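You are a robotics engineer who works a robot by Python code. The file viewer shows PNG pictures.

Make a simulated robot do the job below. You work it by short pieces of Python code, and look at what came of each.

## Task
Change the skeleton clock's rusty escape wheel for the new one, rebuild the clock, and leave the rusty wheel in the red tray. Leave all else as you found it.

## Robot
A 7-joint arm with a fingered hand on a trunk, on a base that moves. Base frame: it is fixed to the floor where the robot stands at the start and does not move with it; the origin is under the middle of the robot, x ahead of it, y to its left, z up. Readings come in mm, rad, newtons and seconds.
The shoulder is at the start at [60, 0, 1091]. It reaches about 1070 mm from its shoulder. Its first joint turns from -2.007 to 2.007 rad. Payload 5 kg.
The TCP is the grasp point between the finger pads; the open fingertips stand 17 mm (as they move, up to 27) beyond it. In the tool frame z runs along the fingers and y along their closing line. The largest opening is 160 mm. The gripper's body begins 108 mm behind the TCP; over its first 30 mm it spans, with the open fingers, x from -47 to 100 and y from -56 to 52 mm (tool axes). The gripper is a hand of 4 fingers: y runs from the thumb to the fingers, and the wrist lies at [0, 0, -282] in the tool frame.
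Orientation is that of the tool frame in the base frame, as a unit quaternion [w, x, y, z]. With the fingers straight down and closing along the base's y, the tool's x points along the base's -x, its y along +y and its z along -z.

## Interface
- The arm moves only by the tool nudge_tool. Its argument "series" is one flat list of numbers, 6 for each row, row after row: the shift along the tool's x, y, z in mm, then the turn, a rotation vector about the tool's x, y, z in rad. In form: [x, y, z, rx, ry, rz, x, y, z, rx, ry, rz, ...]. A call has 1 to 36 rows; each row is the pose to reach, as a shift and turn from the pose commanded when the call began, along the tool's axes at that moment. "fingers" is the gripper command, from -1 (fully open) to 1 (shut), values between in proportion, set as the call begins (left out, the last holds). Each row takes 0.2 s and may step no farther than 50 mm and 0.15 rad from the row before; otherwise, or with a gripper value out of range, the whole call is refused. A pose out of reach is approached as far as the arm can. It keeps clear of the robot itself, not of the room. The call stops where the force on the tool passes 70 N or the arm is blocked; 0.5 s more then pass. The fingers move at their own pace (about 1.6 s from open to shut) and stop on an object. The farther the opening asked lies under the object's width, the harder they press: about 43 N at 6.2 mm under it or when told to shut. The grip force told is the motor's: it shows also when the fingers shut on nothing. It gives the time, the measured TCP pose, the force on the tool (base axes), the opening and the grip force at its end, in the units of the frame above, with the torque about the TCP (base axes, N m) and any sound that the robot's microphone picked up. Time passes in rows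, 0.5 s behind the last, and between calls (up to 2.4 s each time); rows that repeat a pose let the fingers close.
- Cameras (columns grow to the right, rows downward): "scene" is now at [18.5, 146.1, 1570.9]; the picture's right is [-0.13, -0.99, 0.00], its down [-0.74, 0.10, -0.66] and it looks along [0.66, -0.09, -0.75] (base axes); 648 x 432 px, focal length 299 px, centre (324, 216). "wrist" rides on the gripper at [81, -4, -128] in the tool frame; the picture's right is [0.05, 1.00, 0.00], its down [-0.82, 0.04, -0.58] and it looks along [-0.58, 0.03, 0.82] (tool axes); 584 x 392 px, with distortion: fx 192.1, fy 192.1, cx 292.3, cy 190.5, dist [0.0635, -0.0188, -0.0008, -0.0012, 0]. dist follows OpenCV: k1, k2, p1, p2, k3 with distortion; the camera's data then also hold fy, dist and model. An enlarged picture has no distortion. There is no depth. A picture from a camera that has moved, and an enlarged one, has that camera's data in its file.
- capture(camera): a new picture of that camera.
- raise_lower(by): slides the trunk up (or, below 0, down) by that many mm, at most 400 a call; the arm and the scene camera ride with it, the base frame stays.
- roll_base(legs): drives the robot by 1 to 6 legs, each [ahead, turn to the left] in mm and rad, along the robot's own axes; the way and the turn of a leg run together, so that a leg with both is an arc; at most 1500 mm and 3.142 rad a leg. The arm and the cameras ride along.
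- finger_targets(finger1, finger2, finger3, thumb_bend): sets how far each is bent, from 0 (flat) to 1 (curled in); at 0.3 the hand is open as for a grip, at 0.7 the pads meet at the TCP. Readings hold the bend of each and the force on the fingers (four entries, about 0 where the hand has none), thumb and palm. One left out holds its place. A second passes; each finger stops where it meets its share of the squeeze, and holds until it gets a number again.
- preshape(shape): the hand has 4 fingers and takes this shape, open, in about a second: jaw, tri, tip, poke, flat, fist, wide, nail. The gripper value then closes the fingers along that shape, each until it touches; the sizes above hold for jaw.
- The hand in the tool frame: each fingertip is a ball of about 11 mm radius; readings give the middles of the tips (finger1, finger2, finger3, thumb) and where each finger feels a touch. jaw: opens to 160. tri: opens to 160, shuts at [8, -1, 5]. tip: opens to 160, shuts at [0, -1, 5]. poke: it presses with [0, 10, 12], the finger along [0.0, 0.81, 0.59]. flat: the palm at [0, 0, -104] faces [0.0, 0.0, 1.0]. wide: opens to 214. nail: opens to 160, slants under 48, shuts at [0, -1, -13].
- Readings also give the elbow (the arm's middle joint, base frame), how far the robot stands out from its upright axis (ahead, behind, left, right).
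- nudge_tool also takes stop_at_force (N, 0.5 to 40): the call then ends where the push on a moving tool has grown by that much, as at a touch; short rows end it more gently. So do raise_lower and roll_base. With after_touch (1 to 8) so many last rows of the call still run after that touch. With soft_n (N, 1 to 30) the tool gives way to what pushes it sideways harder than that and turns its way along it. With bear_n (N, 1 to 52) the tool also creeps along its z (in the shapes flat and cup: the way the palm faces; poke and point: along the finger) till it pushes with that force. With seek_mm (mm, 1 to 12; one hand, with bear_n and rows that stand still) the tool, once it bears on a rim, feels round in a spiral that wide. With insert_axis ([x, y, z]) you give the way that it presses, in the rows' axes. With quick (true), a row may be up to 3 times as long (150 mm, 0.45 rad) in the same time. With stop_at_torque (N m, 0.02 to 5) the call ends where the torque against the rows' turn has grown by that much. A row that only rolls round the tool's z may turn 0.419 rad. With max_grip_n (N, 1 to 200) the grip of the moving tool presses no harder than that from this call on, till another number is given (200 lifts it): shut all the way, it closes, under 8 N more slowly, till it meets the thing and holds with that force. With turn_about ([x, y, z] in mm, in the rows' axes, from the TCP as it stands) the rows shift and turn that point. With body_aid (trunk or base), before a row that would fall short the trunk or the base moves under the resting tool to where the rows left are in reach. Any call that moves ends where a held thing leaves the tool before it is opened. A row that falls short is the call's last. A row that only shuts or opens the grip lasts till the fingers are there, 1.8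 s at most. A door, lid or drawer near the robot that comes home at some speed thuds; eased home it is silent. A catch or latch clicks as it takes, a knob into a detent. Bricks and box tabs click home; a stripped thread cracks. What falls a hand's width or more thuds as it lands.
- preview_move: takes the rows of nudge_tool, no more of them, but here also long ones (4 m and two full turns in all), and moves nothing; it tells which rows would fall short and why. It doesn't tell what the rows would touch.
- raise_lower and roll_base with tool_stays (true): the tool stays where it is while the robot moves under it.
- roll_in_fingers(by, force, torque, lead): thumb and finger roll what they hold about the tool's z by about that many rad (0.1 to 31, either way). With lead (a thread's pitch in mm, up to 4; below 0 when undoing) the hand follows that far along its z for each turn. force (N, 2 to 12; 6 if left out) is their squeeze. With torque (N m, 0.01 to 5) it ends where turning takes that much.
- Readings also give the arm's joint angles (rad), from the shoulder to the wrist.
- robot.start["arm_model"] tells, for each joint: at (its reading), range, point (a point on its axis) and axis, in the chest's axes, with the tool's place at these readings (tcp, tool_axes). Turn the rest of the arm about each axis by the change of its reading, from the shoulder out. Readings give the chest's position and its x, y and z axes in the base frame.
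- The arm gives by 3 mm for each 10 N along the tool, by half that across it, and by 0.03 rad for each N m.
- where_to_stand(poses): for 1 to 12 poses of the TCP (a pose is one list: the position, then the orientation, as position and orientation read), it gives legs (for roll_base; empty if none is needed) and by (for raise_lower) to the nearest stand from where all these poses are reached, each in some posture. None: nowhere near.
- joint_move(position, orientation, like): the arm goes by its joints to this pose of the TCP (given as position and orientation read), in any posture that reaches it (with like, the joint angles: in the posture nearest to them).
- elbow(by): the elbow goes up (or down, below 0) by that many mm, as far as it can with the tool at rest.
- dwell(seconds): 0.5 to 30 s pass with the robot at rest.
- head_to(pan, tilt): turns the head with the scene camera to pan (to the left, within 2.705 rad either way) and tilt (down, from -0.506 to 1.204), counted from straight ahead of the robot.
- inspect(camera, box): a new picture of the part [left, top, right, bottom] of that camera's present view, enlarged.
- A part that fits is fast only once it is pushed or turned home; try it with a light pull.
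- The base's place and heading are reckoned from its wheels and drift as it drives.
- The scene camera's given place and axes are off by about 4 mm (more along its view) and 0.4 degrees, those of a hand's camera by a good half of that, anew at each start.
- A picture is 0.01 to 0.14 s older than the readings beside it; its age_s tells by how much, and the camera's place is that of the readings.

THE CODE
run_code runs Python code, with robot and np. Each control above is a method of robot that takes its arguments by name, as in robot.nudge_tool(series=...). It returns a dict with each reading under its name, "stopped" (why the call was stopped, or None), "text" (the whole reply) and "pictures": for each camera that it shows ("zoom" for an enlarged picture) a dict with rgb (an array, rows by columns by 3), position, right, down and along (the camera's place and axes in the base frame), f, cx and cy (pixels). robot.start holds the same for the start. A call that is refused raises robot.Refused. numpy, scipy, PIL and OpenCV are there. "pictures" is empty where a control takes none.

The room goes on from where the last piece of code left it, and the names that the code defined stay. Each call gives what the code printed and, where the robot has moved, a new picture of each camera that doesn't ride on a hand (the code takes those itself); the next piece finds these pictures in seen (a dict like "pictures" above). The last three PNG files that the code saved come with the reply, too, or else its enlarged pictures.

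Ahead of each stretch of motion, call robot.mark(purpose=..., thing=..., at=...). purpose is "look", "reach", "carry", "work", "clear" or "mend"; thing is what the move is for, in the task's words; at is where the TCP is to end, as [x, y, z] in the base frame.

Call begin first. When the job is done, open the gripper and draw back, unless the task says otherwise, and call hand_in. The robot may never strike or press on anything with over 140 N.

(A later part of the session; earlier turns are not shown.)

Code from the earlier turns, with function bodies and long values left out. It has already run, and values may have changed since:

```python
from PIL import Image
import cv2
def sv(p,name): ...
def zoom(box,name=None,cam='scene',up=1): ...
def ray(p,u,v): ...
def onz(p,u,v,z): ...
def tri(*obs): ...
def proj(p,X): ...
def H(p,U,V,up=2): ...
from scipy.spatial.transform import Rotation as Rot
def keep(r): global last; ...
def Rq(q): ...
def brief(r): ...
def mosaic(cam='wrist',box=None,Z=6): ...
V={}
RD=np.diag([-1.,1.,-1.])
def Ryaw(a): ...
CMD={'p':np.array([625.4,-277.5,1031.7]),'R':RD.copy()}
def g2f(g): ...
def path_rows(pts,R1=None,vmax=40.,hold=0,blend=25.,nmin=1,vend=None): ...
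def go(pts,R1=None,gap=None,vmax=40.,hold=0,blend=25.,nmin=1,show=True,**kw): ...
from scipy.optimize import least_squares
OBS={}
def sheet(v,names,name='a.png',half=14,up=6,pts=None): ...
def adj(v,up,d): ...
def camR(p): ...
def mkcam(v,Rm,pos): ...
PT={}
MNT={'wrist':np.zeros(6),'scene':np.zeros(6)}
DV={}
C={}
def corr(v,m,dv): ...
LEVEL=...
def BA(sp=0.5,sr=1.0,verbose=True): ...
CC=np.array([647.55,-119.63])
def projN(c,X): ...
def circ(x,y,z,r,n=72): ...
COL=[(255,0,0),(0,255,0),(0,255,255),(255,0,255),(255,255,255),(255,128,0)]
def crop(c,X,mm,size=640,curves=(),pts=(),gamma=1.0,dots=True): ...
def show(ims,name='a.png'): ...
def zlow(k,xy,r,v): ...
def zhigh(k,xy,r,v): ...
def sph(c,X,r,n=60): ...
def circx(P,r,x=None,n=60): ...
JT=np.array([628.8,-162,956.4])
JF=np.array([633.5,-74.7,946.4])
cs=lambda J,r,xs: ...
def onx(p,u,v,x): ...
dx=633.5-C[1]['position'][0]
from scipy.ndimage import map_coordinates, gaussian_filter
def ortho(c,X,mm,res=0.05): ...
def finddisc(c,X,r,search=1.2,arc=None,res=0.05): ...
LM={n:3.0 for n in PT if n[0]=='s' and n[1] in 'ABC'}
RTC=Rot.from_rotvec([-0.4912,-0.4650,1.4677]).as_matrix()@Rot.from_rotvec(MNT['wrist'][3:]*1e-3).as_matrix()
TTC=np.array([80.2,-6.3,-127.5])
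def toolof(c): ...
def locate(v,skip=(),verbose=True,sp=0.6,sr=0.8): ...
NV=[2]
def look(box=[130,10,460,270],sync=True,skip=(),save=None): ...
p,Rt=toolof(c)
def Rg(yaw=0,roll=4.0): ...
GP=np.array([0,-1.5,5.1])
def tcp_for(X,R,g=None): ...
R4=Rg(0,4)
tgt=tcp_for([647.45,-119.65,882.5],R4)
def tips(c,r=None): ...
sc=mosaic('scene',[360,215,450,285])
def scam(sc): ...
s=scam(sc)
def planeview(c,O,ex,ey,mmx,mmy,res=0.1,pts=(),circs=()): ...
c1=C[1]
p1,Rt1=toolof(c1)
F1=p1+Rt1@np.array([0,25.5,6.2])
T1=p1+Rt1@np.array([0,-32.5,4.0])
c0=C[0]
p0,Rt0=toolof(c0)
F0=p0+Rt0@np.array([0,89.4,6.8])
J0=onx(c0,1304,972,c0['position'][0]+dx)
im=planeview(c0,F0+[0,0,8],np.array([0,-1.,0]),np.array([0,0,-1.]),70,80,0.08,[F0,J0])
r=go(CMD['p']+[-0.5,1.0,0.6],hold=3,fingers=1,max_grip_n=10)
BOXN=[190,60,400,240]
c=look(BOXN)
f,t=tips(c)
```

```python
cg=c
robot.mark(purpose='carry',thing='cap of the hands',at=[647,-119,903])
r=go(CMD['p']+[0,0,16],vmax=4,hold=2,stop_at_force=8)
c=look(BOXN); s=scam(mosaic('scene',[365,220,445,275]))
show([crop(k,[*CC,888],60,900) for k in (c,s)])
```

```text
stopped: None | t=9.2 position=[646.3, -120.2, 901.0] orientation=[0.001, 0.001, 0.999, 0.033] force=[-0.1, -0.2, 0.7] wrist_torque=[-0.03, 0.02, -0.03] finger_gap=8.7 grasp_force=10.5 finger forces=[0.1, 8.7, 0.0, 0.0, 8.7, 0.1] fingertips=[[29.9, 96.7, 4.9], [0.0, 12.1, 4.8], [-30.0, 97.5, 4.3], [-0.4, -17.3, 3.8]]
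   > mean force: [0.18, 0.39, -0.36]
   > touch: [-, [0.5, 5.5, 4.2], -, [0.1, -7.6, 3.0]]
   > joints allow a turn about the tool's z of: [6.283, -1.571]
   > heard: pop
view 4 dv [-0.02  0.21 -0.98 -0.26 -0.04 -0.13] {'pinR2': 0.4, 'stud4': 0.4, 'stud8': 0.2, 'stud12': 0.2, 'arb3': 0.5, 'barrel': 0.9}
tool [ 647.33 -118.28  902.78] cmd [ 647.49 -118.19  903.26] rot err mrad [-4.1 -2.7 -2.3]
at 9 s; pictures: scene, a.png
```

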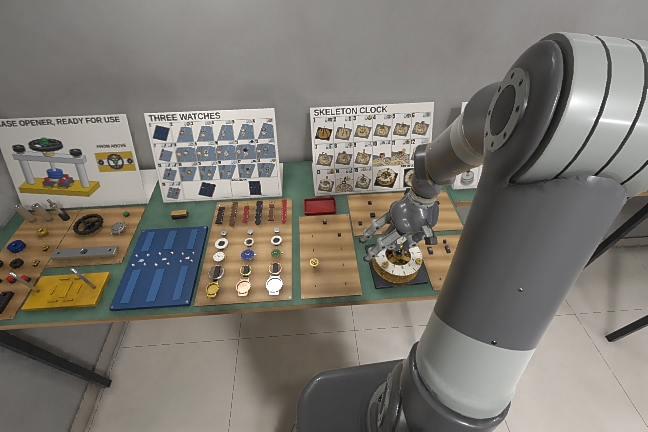

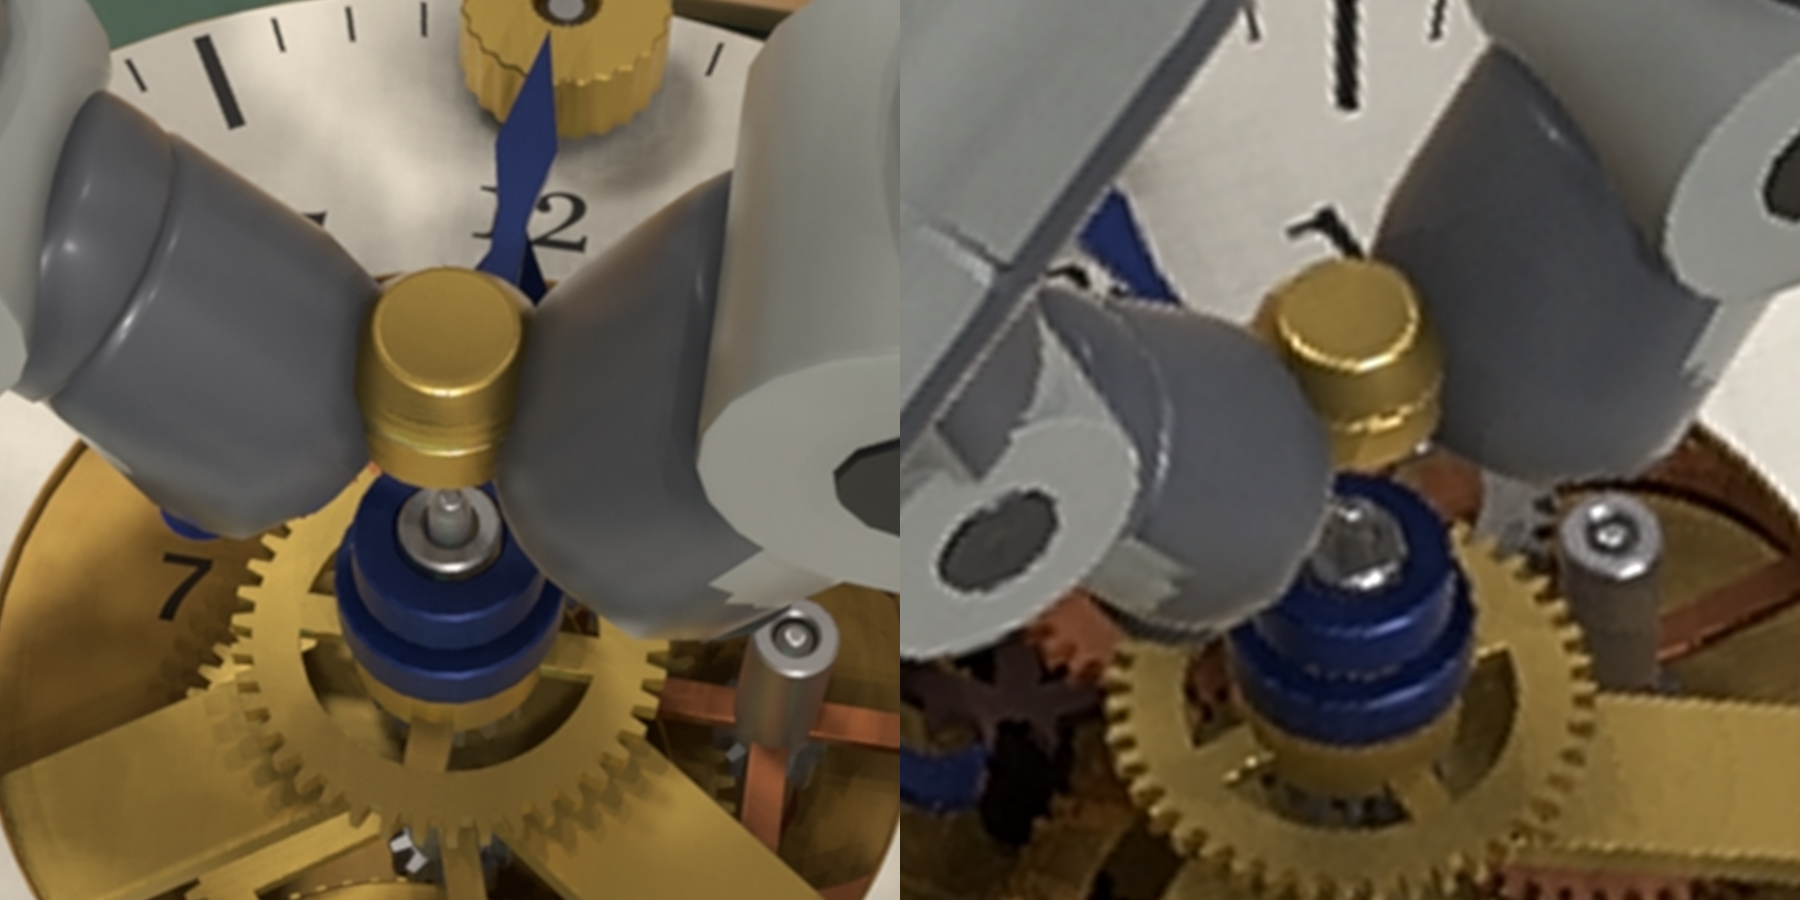

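```python
c4=c; s4=s
K=[crop(C[v],[686,-295,810],60,620,gamma=0.55) for v in (0,1,'s0')]; show(K,'a.png')
K2=[crop(C[v],[677,-240,810],60,620,gamma=0.55) for v in (0,1,'s0')]; show(K2,'b.png')
Kc=[crop(k,[*CC,888],60,900) for k in (c4,s4)]
print('cap top',tri((Kc[0],446,331),(Kc[1],447,316)), 'pin top',tri((Kc[0],449,497),(Kc[1],445,510)))
print('thumb mcp',onx(C[1],225,1110,624)-p1, 'finger pip',onx(C[1],1614,1189,631.5)-p1)
```

```text
cap top (array([ 647.5, -119.4,  902.7]), [0.0, 0.0]) pin top (array([ 647.9, -119.5,  881. ]), [0.1, 0.1])
thumb mcp [-20.46365974 -60.54036422  55.29130757] finger pip [-12.96365974  57.81282847  49.66806468]
at 9 s; pictures: a.png, b.png
```

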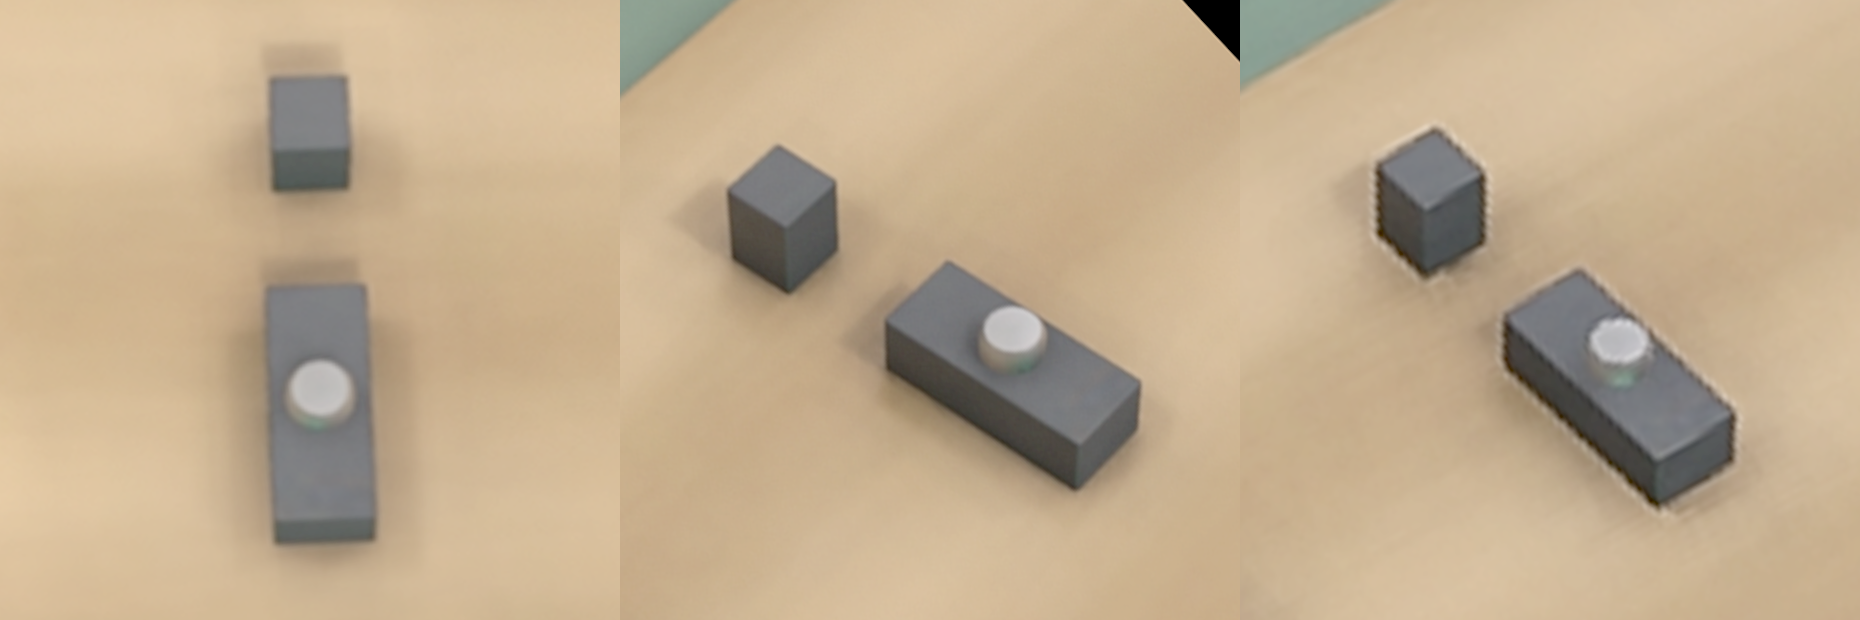

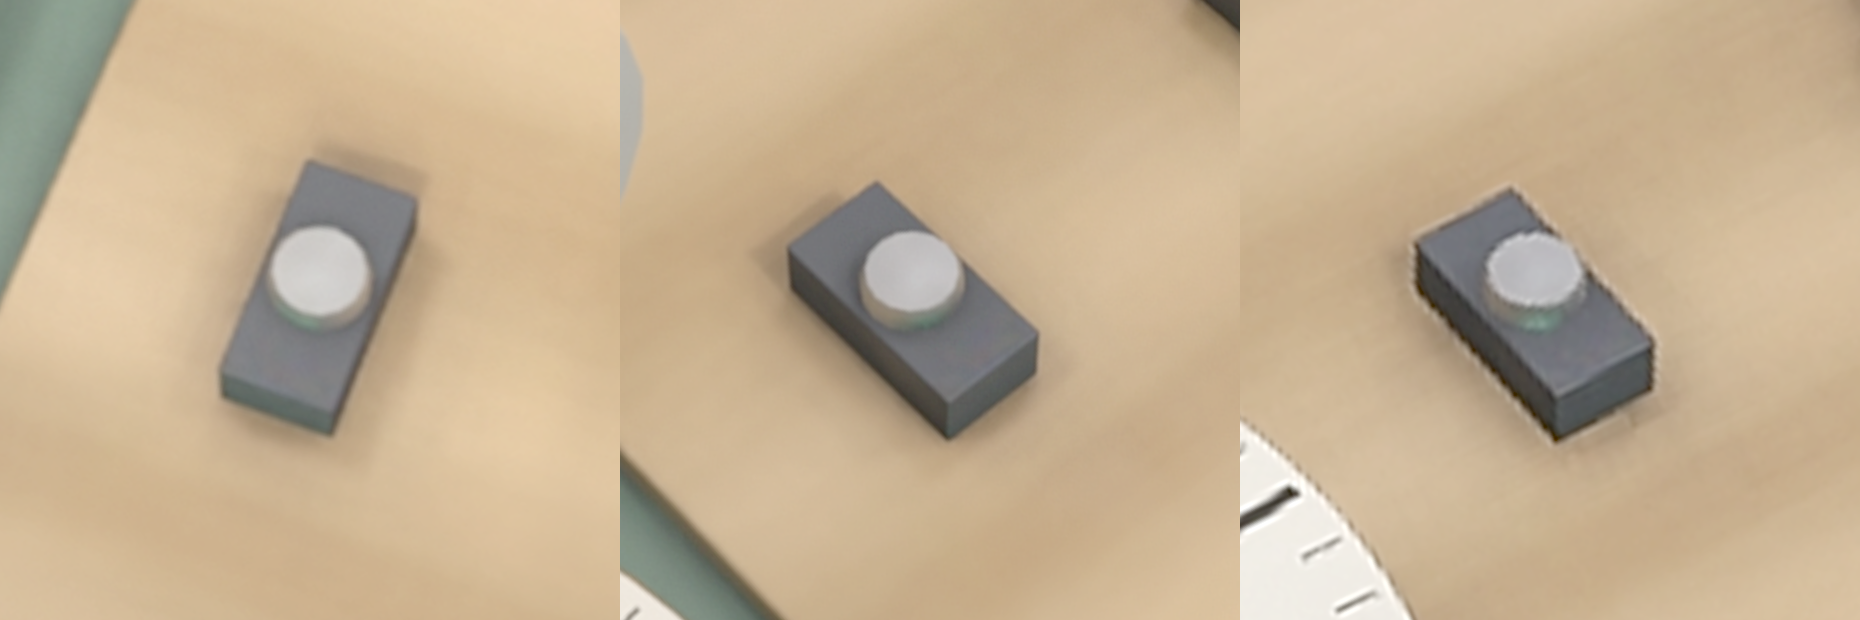

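```python
def T3(K,*uv,w=620): return tri(*[(k,u-i*w,v) for i,(k,(u,v)) in enumerate(zip(K,uv)) if u is not None])
print('small top FL',T3(K,(272,150),(786,228),(1424,210)))
print('small top FR',T3(K,(349,149),(836,182),(1484,175)))
print('small top BL',T3(K,(270,77),(728,190),(1378,164)))
print('small top BR',T3(K,(347,76),(779,144),(1437,129)))
print('small bot FL',T3(K,(273,191),(790,294),(1426,273)))
print('min top FL',T3(K,(274,519),(1079,444),(1657,456)),T3(K,(375,516),(1140,381),(1733,413)),T3(K,(266,286),(886,320),(1505,317)),T3(K,(366,285),(948,261),(1581,270)))
print('min bot FL',T3(K,(275,543),(1077,491),(1659,506)))
print('hour top',T3(K2,(220,370),(948,403),(1555,394)),T3(K2,(333,407),(1039,335),(1653,342)),T3(K2,(308,159),(788,249),(1416,244)),T3(K2,(418,199),(878,181),(1511,188)))
print('hour bot',T3(K2,(222,398),(948,440),(1557,441)))
```

```text
small top FL (array([ 701.7, -292.8,  813.4]), [0.0, 0.1, 0.1])
small top FR (array([ 701.2, -300.2,  813.4]), [0.1, 0.3, 0.2])
small top BL (array([ 709.3, -293.3,  813.5]), [0.2, 0.1, 0.3])
small top BR (array([ 708.8, -300.8,  813.6]), [0.1, 0.2, 0.3])
small bot FL (array([ 701.6, -292.8,  803.8]), [0.0, 0.2, 0.1])
min top FL (array([ 664.8, -289.6,  810.9]), [0.1, 0.0, 0.1]) (array([ 664.4, -299.1,  810.4]), [0.1, 0.2, 0.2]) (array([ 688.4, -291.1,  810.4]), [0.3, 0.1, 0.3]) (array([ 687.9, -300.7,  810.2]), [0.1, 0.2, 0.3])
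min bot FL (array([ 664.8, -289.7,  803.4]), [0.1, 0.1, 0.1])
hour top (array([ 668.4, -233.7,  810.3]), [0.0, 0.1, 0.1]) (array([ 667.7, -245.2,  810.1]), [0.4, 0.2, 0.2]) (array([ 691.8, -235.1,  810.1]), [0.3, 0.1, 0.2]) (array([ 691. , -246.6,  810.6]), [0.1, 0.2, 0.2])
hour bot (array([ 668.3, -233.8,  803.1]), [0.1, 0.1, 0.0])
at 9 s; pictures: none, as the robot has not moved
```

```python
def hand_spheres(gap,idle='both'):
    S=[]
    def chain(P,Rr,nm):
        for (a,b,ra,rb) in zip(P[:-1],P[1:],Rr[:-1],Rr[1:]):
            for t in np.linspace(0,1,5): S.append((np.array(a)*(1-t)+np.array(b)*t,ra*(1-t)+rb*t,nm))
    yf=gap/2+8; yt=-gap/2-14
    chain([(0,yf,6),(0,yf+20,-9),(0,55+gap*0.1,-50),(0,40,-104)],[10.5,13,17,20],'finger')
    chain([(0,yt,4),(2,yt-9,-19),(3,-57-gap*0.1,-55),(0,-35,-110)],[13,16,24,26],'thumb')
    for sx in (30,-30):
        chain([(sx,97,5),(sx,94,-19),(sx,75,-58),(sx,40,-104)],[11,13,17,20],'idle')
        chain([(sx,125,-15),(sx,108,-30),(sx,80,-62),(sx,40,-104)],[11,13,17,20],'idle')
    S.append((np.array([84,-4,-136.]),32,'cam')); S.append((np.array([0,0,-150.]),60,'palm'))
    return S
ENV={'dial':('cyl',*CC,67.8,850,855.7),'plate':('cyl',*CC,70,802,817),'base':('box',577,719,-191.5,-48.5,800,813),'stack':('cyl',*CC,17,850,881),
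 'nut12':('cyl',705.7,-120.3,9.5,802,865.7),'nut4':('cyl',613.65,-166.75,9.5,802,865.7),'nut8':('cyl',614.8,-71.6,9.5,802,865.7),
 'newwheel':('cyl',668,119.5,16,802,850),'watches':('box',570,950,178,480,800,822),'tray':('box',880,950,12,130,797,818),'card':('box',965,1100,-380,-10,797,1080),
 'minblk':('box',664,689,-301,-289.5,802,814),'hourblk':('box',667.5,692,-247,-233.5,802,814),'small':('box',701,709.5,-301,-292.7,802,813.5)}
for n,(x,y) in dict(b12=(905,-103),bc=(849,-100),b8=(818,-52),b4=(812,-145),d1=(878,-254),d2=(874,-337),d3=(805,-292),hwblk=(840,67),mwblk=(783,27)).items(): ENV[n]=('box',x-8,x+8,y-8,y+8,802,812)
for n in ('pinN1','pinN2','pinN3','pinR2','pinR3','pinR4','pinL1','pinL2','pinL4'): ENV[n]=('cyl',*PT[n][:2],2,802,PT[n][2])
def dist_env(X,e):
    if e[0]=='cyl':
        dr=np.hypot(X[0]-e[1],X[1]-e[2])-e[3]; dz=max(e[4]-X[2],X[2]-e[5]); d=np.array([dr,dz])
    else: d=np.array([max(e[1]-X[0],X[0]-e[2]),max(e[3]-X[1],X[1]-e[4]),max(e[5]-X[2],X[2]-e[6])])
    return np.linalg.norm(np.maximum(d,0))+min(d.max(),0)
def clear(p,R,gap,skip=(),n=4):
    out={}
    for s_,r_,nm in hand_spheres(gap):
        X=p+R@s_
        for k,e in ENV.items():
            if k in skip: continue
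            d=dist_env(X,e)-r_; out[(nm,k)]=min(out.get((nm,k),1e9),d)
    return [(k,round(v,1)) for k,v in sorted(out.items(),key=lambda t:t[1])[:n]]
def clear_path(pts,R1=None,gap=20,skip=(),blend=25.):
    rows,_,_=path_rows(pts,R1,12,0,blend); best={}
    for w_ in rows:
        p=CMD['p']+CMD['R']@w_[:3]; R=CMD['R']@Rot.from_rotvec(w_[3:]).as_matrix()
        for k,v in clear(p,R,gap,skip): best[k]=min(best.get(k,1e9),v)
    return sorted(best.items(),key=lambda t:t[1])[:5]
def intool(c,X): return c['tR'].T@(np.array(X,float)-c['tp'])
held=intool(c4,[647.5,-119.4,902.7-8.95]); print('cap bottom in tool',held.round(2))
Rc=Rg(-55,4); REST_CAP=np.array([705.25,-296.8,813.45]); tg=tcp_for(REST_CAP,Rc,held)
print(tg,clear(tg,Rc,24,('small',)))
pts=[CMD['p']+[0,0,22],[*tg[:2],925],tg+[0,0,9]]
print(clear_path(pts,Rc,14,('small','stack'),blend=30))
```

```text
cap bottom in tool [-0.14 -1.71  8.94]
[ 706.05198561 -296.06190815  822.48307261] [(('thumb', 'minblk'), np.float64(-2.9)), (('idle', 'd3'), np.float64(11.7)), (('finger', 'minblk'), np.float64(23.8)), (('finger', 'hourblk'), np.float64(38.1))]
[(('thumb', 'minblk'), np.float64(0.9)), (('idle', 'd3'), np.float64(17.6)), (('finger', 'minblk'), np.float64(21.8)), (('thumb', 'dial'), np.float64(29.3)), (('finger', 'dial'), np.float64(32.3))]
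at 9 s; pictures: none, as the robot has not moved
```

```python
ENV['minblk']=('box',664,689,-301,-289.5,802,810.5); ENV['hourblk']=('box',667.5,692,-247,-233.5,802,810.5)
Rc=Rg(-40,4); tg=tcp_for(REST_CAP,Rc,held); print(clear(tg,Rc,24,('small',)))
pts=[CMD['p']+[0,0,22],[*tg[:2],925],tg+[0,0,8]]
cl=clear_path(pts,Rc,14,('small','stack'),blend=30); print(cl)
def go2(pts,R1,frac=(0.05,0.65),**kw):
    """like go, but the turn is done within the given share of the path"""
    rows,p1,_=path_rows(pts,None,kw.pop('vmax',40.),0,kw.pop('blend',25.),kw.pop('nmin',1))
    rv=Rot.from_matrix(CMD['R'].T@R1).as_rotvec() if 'rv' not in kw else kw.pop('rv'); n=len(rows)
    t=np.clip((np.arange(1,n+1)/n-frac[0])/(frac[1]-frac[0]),0,1); s=0.5*t+0.5*(3*t*t-2*t**3); rows[:,3:]=s[:,None]*rv
    return rows,p1
def run(pts,R1=None,gap=None,frac=(0.05,0.7),vmax=40.,blend=25.,hold=0,skip=(),cgap=20,minclear=2.0,dry=False,**kw):
    if np.ndim(pts)==1: pts=[pts]
    R1=CMD['R'] if R1 is None else R1; ang=np.linalg.norm(Rot.from_matrix(CMD['R'].T@R1).as_rotvec())
    rows,p1=go2(pts,R1,frac,vmax=vmax,blend=blend,nmin=int(np.ceil(1.27*ang/0.145/(frac[1]-frac[0]))) if ang>0.02 else 1)
    best={}; prev=np.zeros(6)
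    for w_ in rows:
        for t in (0.33,0.67,1):
            w2=prev+(w_-prev)*t; p=CMD['p']+CMD['R']@w2[:3]; R=CMD['R']@Rot.from_rotvec(w2[3:]).as_matrix()
            for k,v in clear(p,R,cgap,skip): best[k]=min(best.get(k,1e9),float(v))
        prev=w_
    best=sorted(best.items(),key=lambda t:t[1])[:4]; print(len(rows),'rows; clearance',best)
    if dry: return
    assert best[0][1]>=minclear,'too close'
    rows=np.vstack([rows]+[rows[-1:]]*hold)
    if gap is not None: kw['fingers']=g2f(gap)
    r=keep(robot.nudge_tool(series=[float(x) for x in rows.ravel()],**kw)); CMD['p']=np.array(p1,float); CMD['R']=R1
    if r['stopped']: print('!! stopped; look to resync')
    brief(r); return r
robot.mark(purpose='carry',thing='cap of the hands',at=tg.round().tolist())
r=run(pts,Rc,blend=30,skip=('small','stack'),cgap=14,hold=1)
c=look([130,10,460,270]); s=scam(mosaic('scene',[400,210,480,275]))
X=c['tp']+c['tR']@held; print('cap bottom',X.round(2),'want',REST_CAP)
show([crop(k,X,60,800,[circ(*X,6.5),circ(X[0],X[1],X[2]+8.95,4.2),circ(*REST_CAP,3.75)],gamma=0.7) for k in (c,s)])
```

```text
[(('thumb', 'minblk'), np.float64(2.8)), (('idle', 'base'), np.float64(19.5)), (('finger', 'minblk'), np.float64(21.7)), (('finger', 'hourblk'), np.float64(32.6))]
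[(('thumb', 'minblk'), np.float64(5.4)), (('finger', 'minblk'), np.float64(20.6)), (('idle', 'base'), np.float64(23.3)), (('thumb', 'dial'), np.float64(29.3)), (('finger', 'dial'), np.float64(32.3))]
11 rows; clearance [(('thumb', 'minblk'), 5.4), (('finger', 'minblk'), 20.6), (('idle', 'base'), 23.3), (('thumb', 'dial'), 30.8)]
stopped: None | t=12.0 position=[706.4, -297.4, 830.0] orientation=[0.013, 0.343, 0.939, 0.036] force=[0.0, 0.2, -0.2] wrist_torque=[0.0, 0.01, 0.02] finger_gap=8.7 grasp_force=10.5 finger forces=[0.1, 8.9, 0.1, 0.1, 8.7, 0.0] fingertips=[[29.9, 95.4, 4.8], [0.0, 12.1, 4.8], [-30.0, 94.7, 5.0], [-0.4, -17.3, 3.8]]
   > touch: [-, [0.4, 5.2, 4.0], -, [0.6, -7.8, 3.2]]
   > joints allow a turn about the tool's z of: [6.283, -1.745]
view 5 dv [-1.42  0.53 -0.13  0.11  0.16  0.05] {'hourpeg': 0.1}
tool [ 706.56 -297.21  831.88] cmd [ 705.83 -295.88  830.48] rot err mrad [ 3.6 -0.9 -1. ]
cap bottom [ 705.98 -298.1   822.84] want [ 705.25 -296.8   813.45]
at 12 s; pictures: scene, a.png
```

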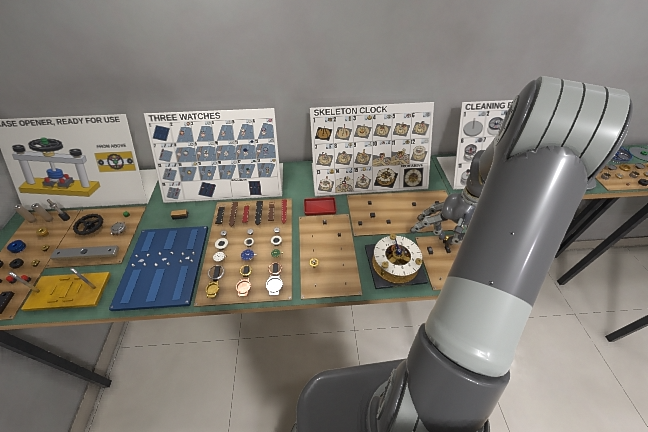

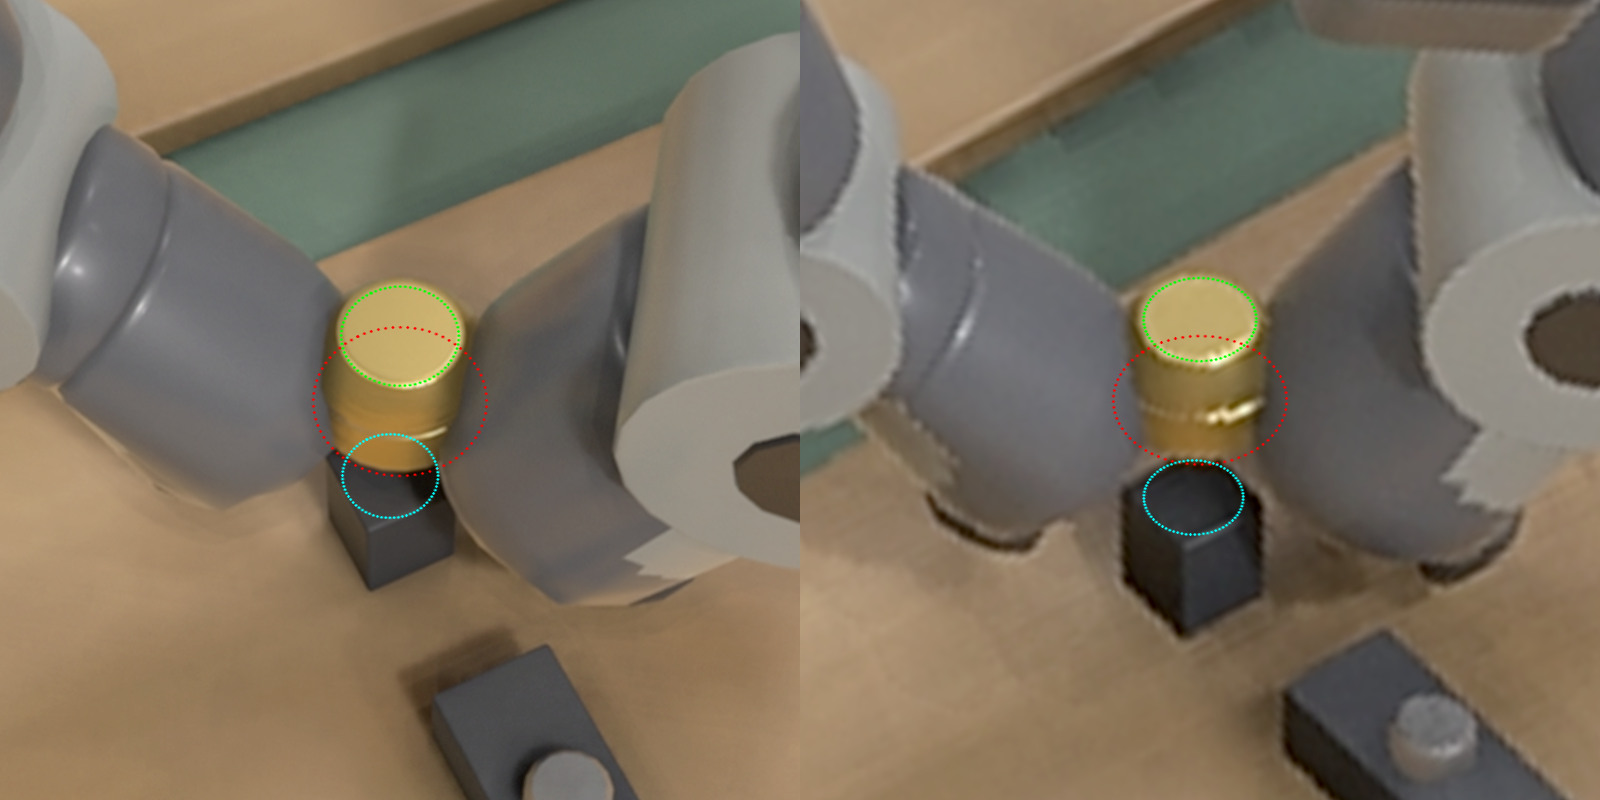

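```python
def locate(v,skip=(),verbose=True,sp=1.0,sr=0.8,dv0=None):
    m=MNT[V[v]['cam']]; dv=np.zeros(6) if dv0 is None else np.array(dv0,float); c=mkcam(v,*corr(v,m,dv)); Hh,Ww=c['rgb'].shape[:2]; ob={}
    for it,srch in enumerate((2.8,1.4,0.6)):
        ob={}
        for n,r_ in LM.items():
            if n in skip or (PT[n]-c['position'])@c['along']<30: continue
            u,w_=projN(c,PT[n])[0]
            if not(8<u<Ww-8 and 8<w_<Hh-8): continue
            X,s=finddisc(c,PT[n],r_,srch,res=0.08 if it==0 else 0.05)
            if X is not None and s>(0.25,0.2,0.15)[it]: ob[n]=projN(c,X)[0]
        if not ob: break
        P=np.array([PT[n] for n in ob]); U=np.array(list(ob.values()))
        def res(d): return np.r_[(projN(mkcam(v,*corr(v,m,d)),P)-U).ravel()/0.6,d[:3]/sp,d[3:]/sr]
        if it==0: dv=least_squares(res,dv,loss='soft_l1',f_scale=2.0).x
        dv=least_squares(res,dv,loss='cauchy',f_scale=2.0).x; c=mkcam(v,*corr(v,m,dv))
    e={n:float(np.linalg.norm(projN(c,PT[n])[0]-ob[n])) for n in ob}
    V[v]['obs']={n:tuple(ob[n]) for n in ob if e[n]<2.5}; DV[v]=dv; C[v]=c
    p,Rt=toolof(c); c['tp']=p; c['tR']=Rt; c['v']=v
    if verbose: print('view',v,'dv',dv.round(2),{n:round(x,1) for n,x in e.items()})
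    return c
c=locate(5); print(c['tp'])
def overview(c,name='m.png',scale=0.7):
    im=c['rgb'].copy()
    for n in PT:
        if (PT[n]-c['position'])@c['along']>30:
            u=projN(c,PT[n])[0]
            if 0<u[0]<im.shape[1] and 0<u[1]<im.shape[0] and n[0]!='t':
                cv2.drawMarker(im,(int(u[0]),int(u[1])),(255,0,0),cv2.MARKER_CROSS,14,1); cv2.putText(im,n,(int(u[0])+8,int(u[1])-8),0,0.6,(0,255,255),1)
    Image.fromarray(cv2.resize(im,None,fx=scale,fy=scale,interpolation=cv2.INTER_AREA)).save(name)
overview(c)
```

```text
view 5 dv [-1.41  0.56 -0.23  0.05  0.09  0.03] {'hourpeg': 0.0}
[ 706.58093146 -297.19352927  831.78811794]
at 12 s; pictures: m.png
```

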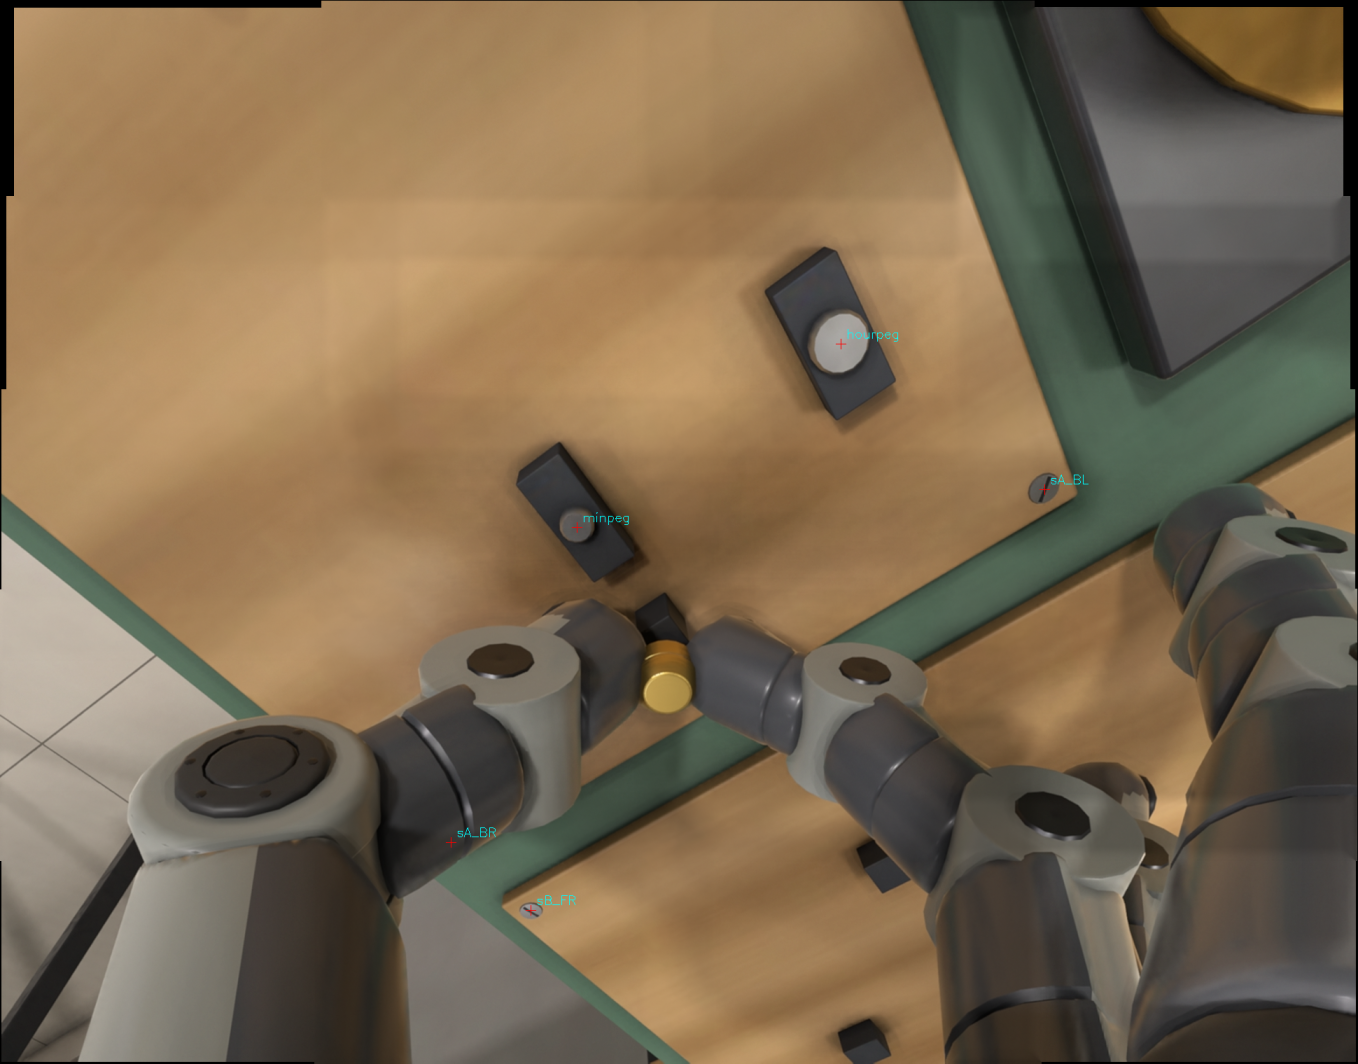

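```python
def finddisc(c,X,r,search=1.2,arc=None,res=0.05):
    im,g=ortho(c,X,2*(r+search)+1.2,res); n=len(g)
    if (im.max(2)==0).mean()>0.02: return None,0
    L=np.linalg.norm(np.array(X)-c['position']); sg=max(0.1,0.6*L/c['f'])/res
    f=gaussian_filter(np.sqrt(im.astype(np.float32)+8),(sg,sg,0)); gy,gx=np.gradient(f,axis=(0,1))
    a=np.linspace(0,2*np.pi,72,endpoint=False) if arc is None else np.radians(np.linspace(arc[0],arc[1],48))
    m=int(search/res); c0=(n-1)/2; S=np.zeros((2*m+1,2*m+1),np.float32); bg=[]
    for t in a:
        di,dj=-np.cos(t),-np.sin(t); G=np.sqrt(np.linalg.norm(gy*di+gx*dj,axis=2)*0.05/res+1e-6); bg.append(G[::3,::3].mean())
        S+=cv2.getRectSubPix(G.astype(np.float32),(2*m+1,2*m+1),(c0+dj*r/res,c0+di*r/res))
    S=gaussian_filter(S,1.0)/len(a); i,j=np.unravel_index(S.argmax(),S.shape)
    if min(i,j)==0 or max(i,j)==2*m: return None,0
    di=0.5*(S[i-1,j]-S[i+1,j])/(S[i-1,j]-2*S[i,j]+S[i+1,j]); dj=0.5*(S[i,j-1]-S[i,j+1])/(S[i,j-1]-2*S[i,j]+S[i,j+1])
    return np.array([X[0]-(i+di-m)*res,X[1]-(j+dj-m)*res,X[2]]),float(S[i,j]-np.mean(bg))
for v in (5,4,2):
  for n in LM:
    u=projN(C[v],PT[n])[0]
    if (PT[n]-C[v]['position'])@C[v]['along']>30 and 0<u[0]<C[v]['rgb'].shape[1] and 0<u[1]<C[v]['rgb'].shape[0]:
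        X,s=finddisc(C[v],PT[n],LM[n],2.0); print(v,n,None if X is None else (X-PT[n])[:2].round(2),round(s,3))
```

```text
5 sA_BL [-0.36  0.1 ] 0.332
5 sA_BR None 0
5 sB_FR [ 0.32 -0.34] 0.355
5 minpeg [-0.17 -0.3 ] 0.335
5 hourpeg [ 0. -0.] 0.691
4 sA_BL [ 1.7  -1.55] 0.06
4 sB_FL [-0.37 -0.41] 0.087
4 pinR2 [-0.07  0.07] 0.438
4 stud4 [-0.02 -0.05] 0.687
4 stud8 [0.02 0.  ] 0.934
4 stud12 [-0.   -0.03] 0.585
4 arb3 [-0.09  0.02] 0.348
4 arb4 [-1.32 -0.97] 0.072
4 barrel [0.12 0.04] 0.468
2 sA_BL [-0.83 -1.28] 0.077
2 sA_FL [-0.    0.02] 0.596
2 sB_FL [0.15 0.13] 0.263
2 sC_BL [-0.64 -1.31] 0.03
2 sC_BR [ 0.35 -0.03] 0.188
2 sC_FR [-0.   -0.04] 0.464
2 pinN1 [-0.04 -0.  ] 0.55
2 pinR2 [-0.01  0.09] 0.415
2 pinR3 [ 0.03 -0.05] 0.438
2 pinR4 [-0.    0.07] 0.432
2 pinL1 None 0
2 pinL2 [-0.32 -1.09] 0.022
2 hourpeg [0.07 0.11] 0.517
2 stud4 [-0.03 -0.07] 0.722
2 stud8 [-0.02 -0.01] 0.943
2 stud12 [ 0.01 -0.05] 0.556
2 arb3 [-1.58 -1.8 ] 0.124
2 arb4 [ 1.66 -1.47] 0.203
2 barrel [0.08 0.05] 0.478
at 12 s; pictures: none, as the robot has not moved
```

```python
def refit(views,sp=0.9):
    global RTC
    for v in views:
        if len(V[v].get('obs',{}))>=3: OBS[v]=dict(V[v]['obs'])
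    old={n:PT[n].copy() for n in PT}; BA(sp=sp,sr=0.8)
    print('largest point shifts',sorted([(round(float(np.linalg.norm(PT[n]-old[n])),2),n) for n in old])[-3:],'mean',np.mean([PT[n]-old[n] for n in old],0).round(2))
    RTC=Rot.from_rotvec([-0.4912,-0.4650,1.4677]).as_matrix()@Rot.from_rotvec(MNT['wrist'][3:]*1e-3).as_matrix()
    for v in OBS:
        if V[v]['cam']=='wrist': C[v]['tp'],C[v]['tR']=toolof(C[v]); C[v]['v']=v
c=locate(5); print(c['tp']); CMD['p']=c['tp'].copy()
X=c['tp']+c['tR']@held; print(X)
for v in (2,3,4): locate(v)
for v in (1,2,3,4,5): print(v,(C[v]['tp']-V[v]['read']['position']).round(2),(Rot.from_matrix(C[v]['tR']@Rq(V[v]['read']['orientation']).T).as_rotvec()*1e3).round(1))
```

```text
view 5 dv [-1.22  0.65 -0.55  0.46  0.   -0.61] {'sA_BL': 2.4, 'sB_FR': 0.8, 'minpeg': 1.0, 'hourpeg': 1.2}
[ 706.75437228 -297.0924641   831.4563333 ]
[ 706.17916185 -297.97623861  822.41905291]
view 2 dv [ 0.22  2.41 -0.96 -0.5   0.53 -0.06] {'sA_FL': 0.2, 'sB_FL': 0.4, 'sC_BR': 0.5, 'sC_FR': 0.3, 'pinN1': 0.4, 'pinR2': 0.4, 'pinR3': 0.4, 'pinR4': 0.3, 'hourpeg': 0.9, 'stud4': 0.5, 'stud8': 0.2, 'stud12': 0.3, 'barrel': 0.7}
view 3 dv [ 0.62 -0.07 -0.01  0.11 -0.88 -0.76] {'sB_FL': 0.4, 'pinR2': 0.4, 'stud4': 0.4, 'stud8': 0.1, 'stud12': 0.3, 'barrel': 0.8}
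view 4 dv [-0.03  0.21 -1.   -0.27 -0.11 -0.14] {'pinR2': 0.4, 'stud4': 0.4, 'stud8': 0.2, 'stud12': 0.2, 'arb3': 0.5, 'barrel': 0.9}
Traceback (most recent call last):
  File "code33", line 13, in <module>
    for v in (1,2,3,4,5): print(v,(C[v]['tp']-V[v]['read']['position']).round(2),(Rot.from_matrix(C[v]['tR']@Rq(V[v]['read']['orientation']).T).as_rotvec()*1e3).round(1))
                                   ~~~~^^^^^^
KeyError: 'tp'
at 12 s; pictures: none, as the robot has not moved
```

```python
ANCH={n:PT[n].copy() for n in ('stud4','stud8','stud12','barrel','pinN1','pinR4','sA_FL','sC_FR')}
def BA(sp=0.9,sr=0.8,verbose=True):
    vs=list(OBS); names=sorted({k for v in vs for k in OBS[v]})
    for n in names:
        if n not in PT:
            o=[(C.get(v,V[v]),*OBS[v][n]) for v in vs if n in OBS[v]]
            PT[n]=tri(*o)[0] if len(o)>1 else onz(*o[0],815)
    ix={n:i for i,n in enumerate(names)}; nv=len(vs)
    x0=np.r_[MNT['wrist'],MNT['scene'],np.ravel([DV.get(v,np.zeros(6)) for v in vs]),np.ravel([PT[n] for n in names])]
    idx={v:[ix[n] for n in OBS[v]] for v in vs}; uv={v:np.array([OBS[v][n] for n in OBS[v]],float) for v in vs}
    P0=np.array([PT[n] for n in names]); ai=[ix[n] for n in ANCH]; A0=np.array(list(ANCH.values()))
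    def res(x,det=False):
        P=x[12+6*nv:].reshape(-1,3); out=[]; D={}
        for i,v in enumerate(vs):
            m=x[:6] if V[v]['cam']=='wrist' else x[6:12]; dv=x[12+6*i:18+6*i]
            Rm,pos=corr(v,m,dv); Xc=(P[idx[v]]-pos)@Rm
            e=np.c_[V[v]['cx']+V[v]['f']*Xc[:,0]/Xc[:,2],V[v]['cy']+V[v]['f']*Xc[:,1]/Xc[:,2]]-uv[v]
            D[v]=e; out+=[e.ravel()/0.6,dv[:3]/sp,dv[3:]/sr]
        out+=[x[:3]/2.5,x[3:6]/4,x[6:9]/4,x[9:12]/7]
        for g in LEVEL:
            z=np.array([P[ix[n],2] for n in g if n in ix]); out.append((z-z.mean())/0.05)
        out.append(((P-P0)/2).ravel()); out.append(((P[ai]-A0)/0.1).ravel())
        return D if det else np.concatenate(out)
    s=least_squares(res,x0,loss='soft_l1',f_scale=2.0,x_scale='jac',max_nfev=25); x=s.x
    MNT['wrist']=x[:6]; MNT['scene']=x[6:12]
    for i,v in enumerate(vs):
        DV[v]=x[12+6*i:18+6*i]; C[v]=mkcam(v,*corr(v,MNT[V[v]['cam']],DV[v]))
    for n in names: PT[n]=x[12+6*nv:].reshape(-1,3)[ix[n]]
    if verbose:
        print({k:m.round(2) for k,m in MNT.items()}); D=res(x,True)
        for v in vs:
            e=np.linalg.norm(D[v],axis=1); print(v,'rms',np.sqrt((e**2).mean()).round(2),'dv',DV[v].round(2),[(n,round(float(a),1)) for n,a in zip(OBS[v],e) if a>1.5])
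refit([2,3,4,5])
for v in (0,1,2,3,4,5): print(v,(C[v]['tp']-V[v]['read']['position']).round(2),(Rot.from_matrix(C[v]['tR']@Rq(V[v]['read']['orientation']).T).as_rotvec()*1e3).round(1))
print(PT['minpeg'],PT['hourpeg'])
c=C[5]; CMD['p']=c['tp'].copy(); X=c['tp']+c['tR']@held; print(X)
```

```text
{'wrist': array([-0.96,  0.34,  0.49,  1.21,  4.45, -0.66]), 'scene': array([-2.81,  1.88, -1.11, -2.59, -2.86,  2.17])}
0 rms 0.35 dv [-0.15  0.08  0.69  0.14 -0.02  0.09] []
1 rms 0.31 dv [ 0.3  -0.66  0.21  0.17  0.1   0.51] []
s0 rms 0.29 dv [-0.09  0.15 -0.02  0.05  0.03  0.  ] []
2 rms 0.21 dv [ 0.29  2.08 -0.55 -0.35  0.53  0.22] []
3 rms 0.24 dv [ 0.7  -0.4   0.45  0.21 -0.7  -0.44] []
4 rms 0.21 dv [ 0.04 -0.1  -0.55 -0.21  0.    0.05] []
5 rms 0.35 dv [-1.29  0.37 -0.23  0.2   0.02 -0.32] []
largest point shifts [(0.16, 'sB_FR'), (0.19, 'hourpeg'), (0.32, 'sA_BL')] mean [-0.01 -0.   -0.01]
0 [0.22 2.47 1.28] [ 0.3  0.7 -0.1]
1 [-0.69  1.96  0.12] [-1.1 -1.6 -0.1]
2 [0.53 1.4  0.72] [-0.5 -1.2 -0.3]
3 [ 0.07  1.35 -0.59] [-0.3  0.2 -0.3]
4 [1.02 1.98 1.79] [-0.3 -0.7 -0.1]
5 [0.46 0.33 1.37] [-1.6  3.   0.9]
[ 676.29418877 -295.10868637  813.96843177] [ 679.64018307 -240.09619131  813.77407262]
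[ 706.28571553 -297.95807349  822.33293082]
at 12 s; pictures: none, as the robot has not moved
```

```python
def lower(d,over=0.8,f=2.5,v=2.5,lead=0.35,**kw):
    """shift by d (base frame); the side shift is done early, the end is slow; stops at a touch"""
    d=np.array(d,float); Z=-d[2]+over; n=max(4,int(np.ceil(Z/v*1.3))); t=np.arange(1,n+1)/n
    sz=0.75*(1-(1-t)**2)+0.25*t; sz=sz*np.minimum(1,0.6+t*2); sxy=np.clip(t/lead,0,1)
    P=np.c_[sxy*d[0],sxy*d[1],-sz*Z]; rows=np.c_[P@CMD['R'],np.zeros((n,3))]; rows=np.vstack([rows,rows[-1:]])
    r=keep(robot.nudge_tool(series=[float(x) for x in rows.ravel()],stop_at_force=f,**kw)); CMD['p']=CMD['p']+P[-1]; brief(r); return r
robot.mark(purpose='carry',thing='cap of the hands',at=[706,-296,822])
r=lower(REST_CAP-X,over=0.5)
c=look([200,50,460,240]); s=scam(mosaic('scene',[400,210,480,275]))
X=c['tp']+c['tR']@held; print('cap bottom',X.round(2),'want',REST_CAP)
show([crop(k,X,50,800,[circ(*X,6.5),circ(X[0],X[1],X[2]+8.95,4.2),circ(*REST_CAP,3.75)],gamma=0.7) for k in (c,s)])
```

```text
stopped: stopped in row 4: the force on the tool changed by as much as was asked; the commanded pose now lies on the row's line, as far along as the tool got | t=13.3 position=[706.0, -297.0, 825.0] orientation=[0.013, 0.343, 0.939, 0.035] force=[-0.8, -0.7, 1.8] wrist_torque=[-0.07, 0.0, 0.01] finger_gap=8.7 grasp_force=9.9 finger forces=[0.0, 8.9, 0.1, 0.1, 9.7, 0.1] fingertips=[[29.9, 95.4, 4.8], [0.0, 12.1, 4.8], [-30.0, 94.7, 5.0], [-0.4, -17.3, 3.8]]
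   > touch: [-, [-0.5, 5.2, 3.8], -, [0.0, -8.7, 3.5]]
   > joints allow a turn about the tool's z of: [6.283, -1.745]
   > stopped in row 4: the force on the tool changed by as much as was asked; the commanded pose now lies on the row's line, as far along as the tool got
view 6 dv [ 0.54 -0.33 -1.5  -0.01 -0.17 -0.2 ] {'sA_BL': 0.5, 'minpeg': 0.3, 'hourpeg': 0.4}
tool [ 705.66 -295.49  825.52] cmd [ 705.83 -295.91  821.99] rot err mrad [ 2.9 -0.9 -1.6]
cap bottom [ 705.09 -296.38  816.48] want [ 705.25 -296.8   813.45]
at 13 s; pictures: scene, a.png
```

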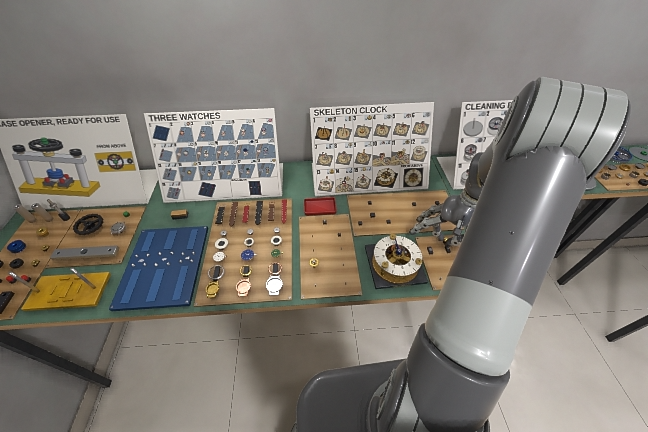

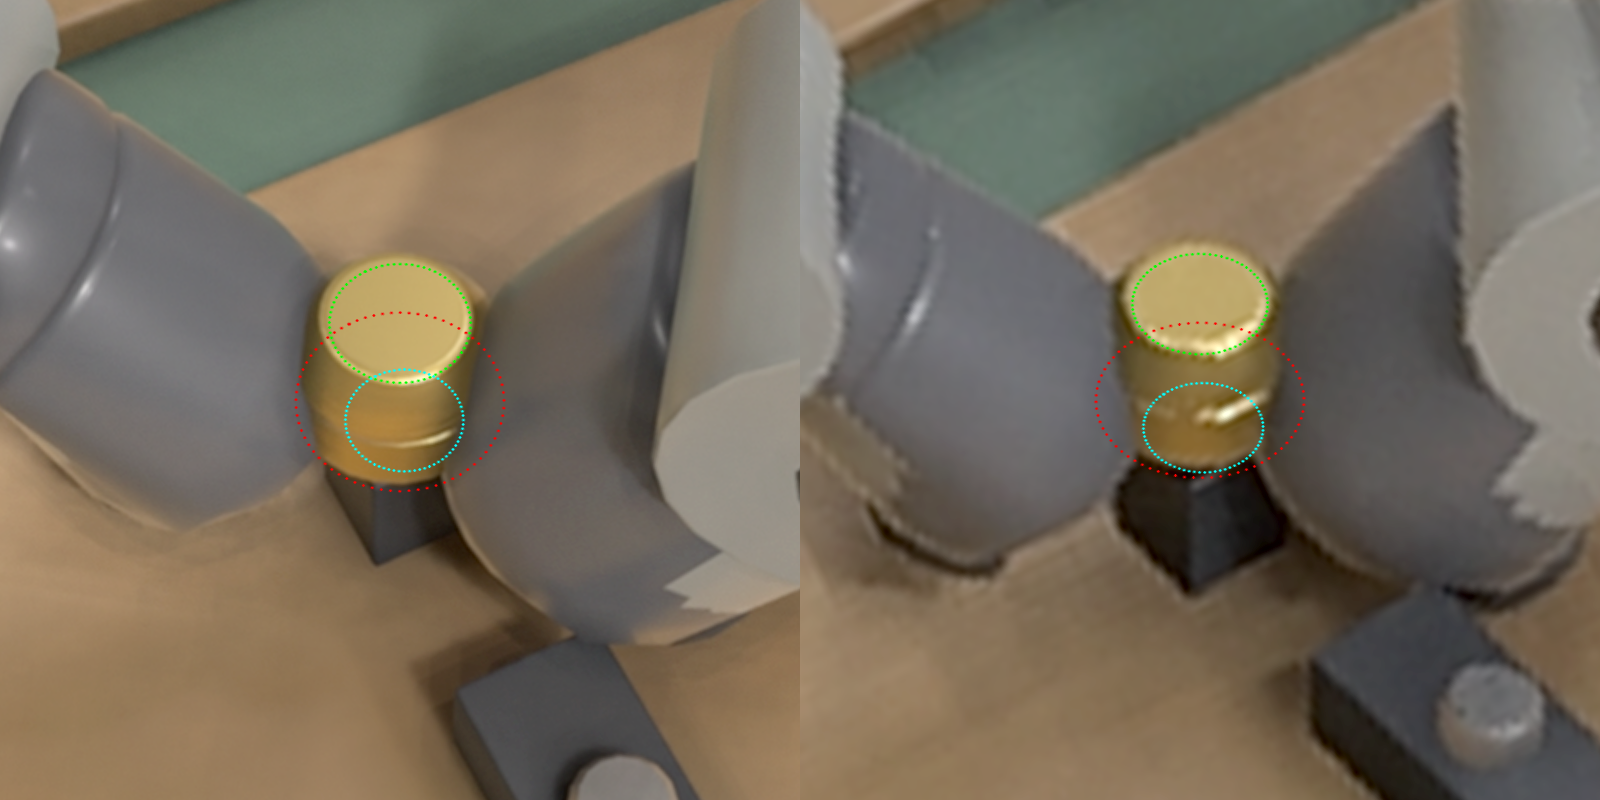

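```python
d=REST_CAP-X; d[:2]=[0.3,-0.2]
rows=[np.r_[CMD['R'].T@(d*t),0,0,0] for t in (0,0.3,0.6,0.85,1,1)]
r=keep(robot.nudge_tool(series=[float(x) for x in np.ravel(rows)],max_grip_n=4,stop_at_force=5)); CMD['p']=CMD['p']+d; brief(r)
c=look([200,50,460,240]); s=scam(mosaic('scene',[400,210,480,275]))
X=c['tp']+c['tR']@held; print('cap bottom',X.round(2),'want',REST_CAP)
K=[crop(k,X,50,800,[circ(*REST_CAP,6.5),circ(*REST_CAP[:2],REST_CAP[2]+8.95,4.2)],gamma=0.7) for k in (c,s)]; show(K)
```

```text
stopped: stopped in row 5: the force on the tool changed by as much as was asked; the commanded pose now lies on the row's line, as far along as the tool got | t=14.8 position=[706.1, -297.0, 824.8] orientation=[0.013, 0.343, 0.939, 0.035] force=[0.1, 0.4, 1.5] wrist_torque=[-0.02, 0.02, -0.02] finger_gap=8.6 grasp_force=4.3 finger forces=[0.0, 3.7, 0.1, 0.1, 5.2, 0.0] fingertips=[[30.3, 103.2, 0.9], [0.5, 13.0, 6.1], [-30.4, 103.9, 0.7], [-0.4, -17.3, 3.8]]
   > touch: [-, [0.2, 6.7, 3.8], -, [1.1, -10.0, 7.4]]
   > joints allow a turn about the tool's z of: [6.283, -1.745]
   > stopped in row 5: the force on the tool changed by as much as was asked; the commanded pose now lies on the row's line, as far along as the tool got
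view 7 dv [ 0.54 -0.41 -1.44  0.02 -0.21 -0.22] {'sA_BL': 0.6, 'minpeg': 0.4, 'hourpeg': 0.5}
tool [ 705.76 -295.5   825.39] cmd [ 705.96 -295.69  822.49] rot err mrad [ 2.7 -0.8 -1.5]
cap bottom [ 705.18 -296.39  816.35] want [ 705.25 -296.8   813.45]
at 15 s; pictures: scene, a.png
```

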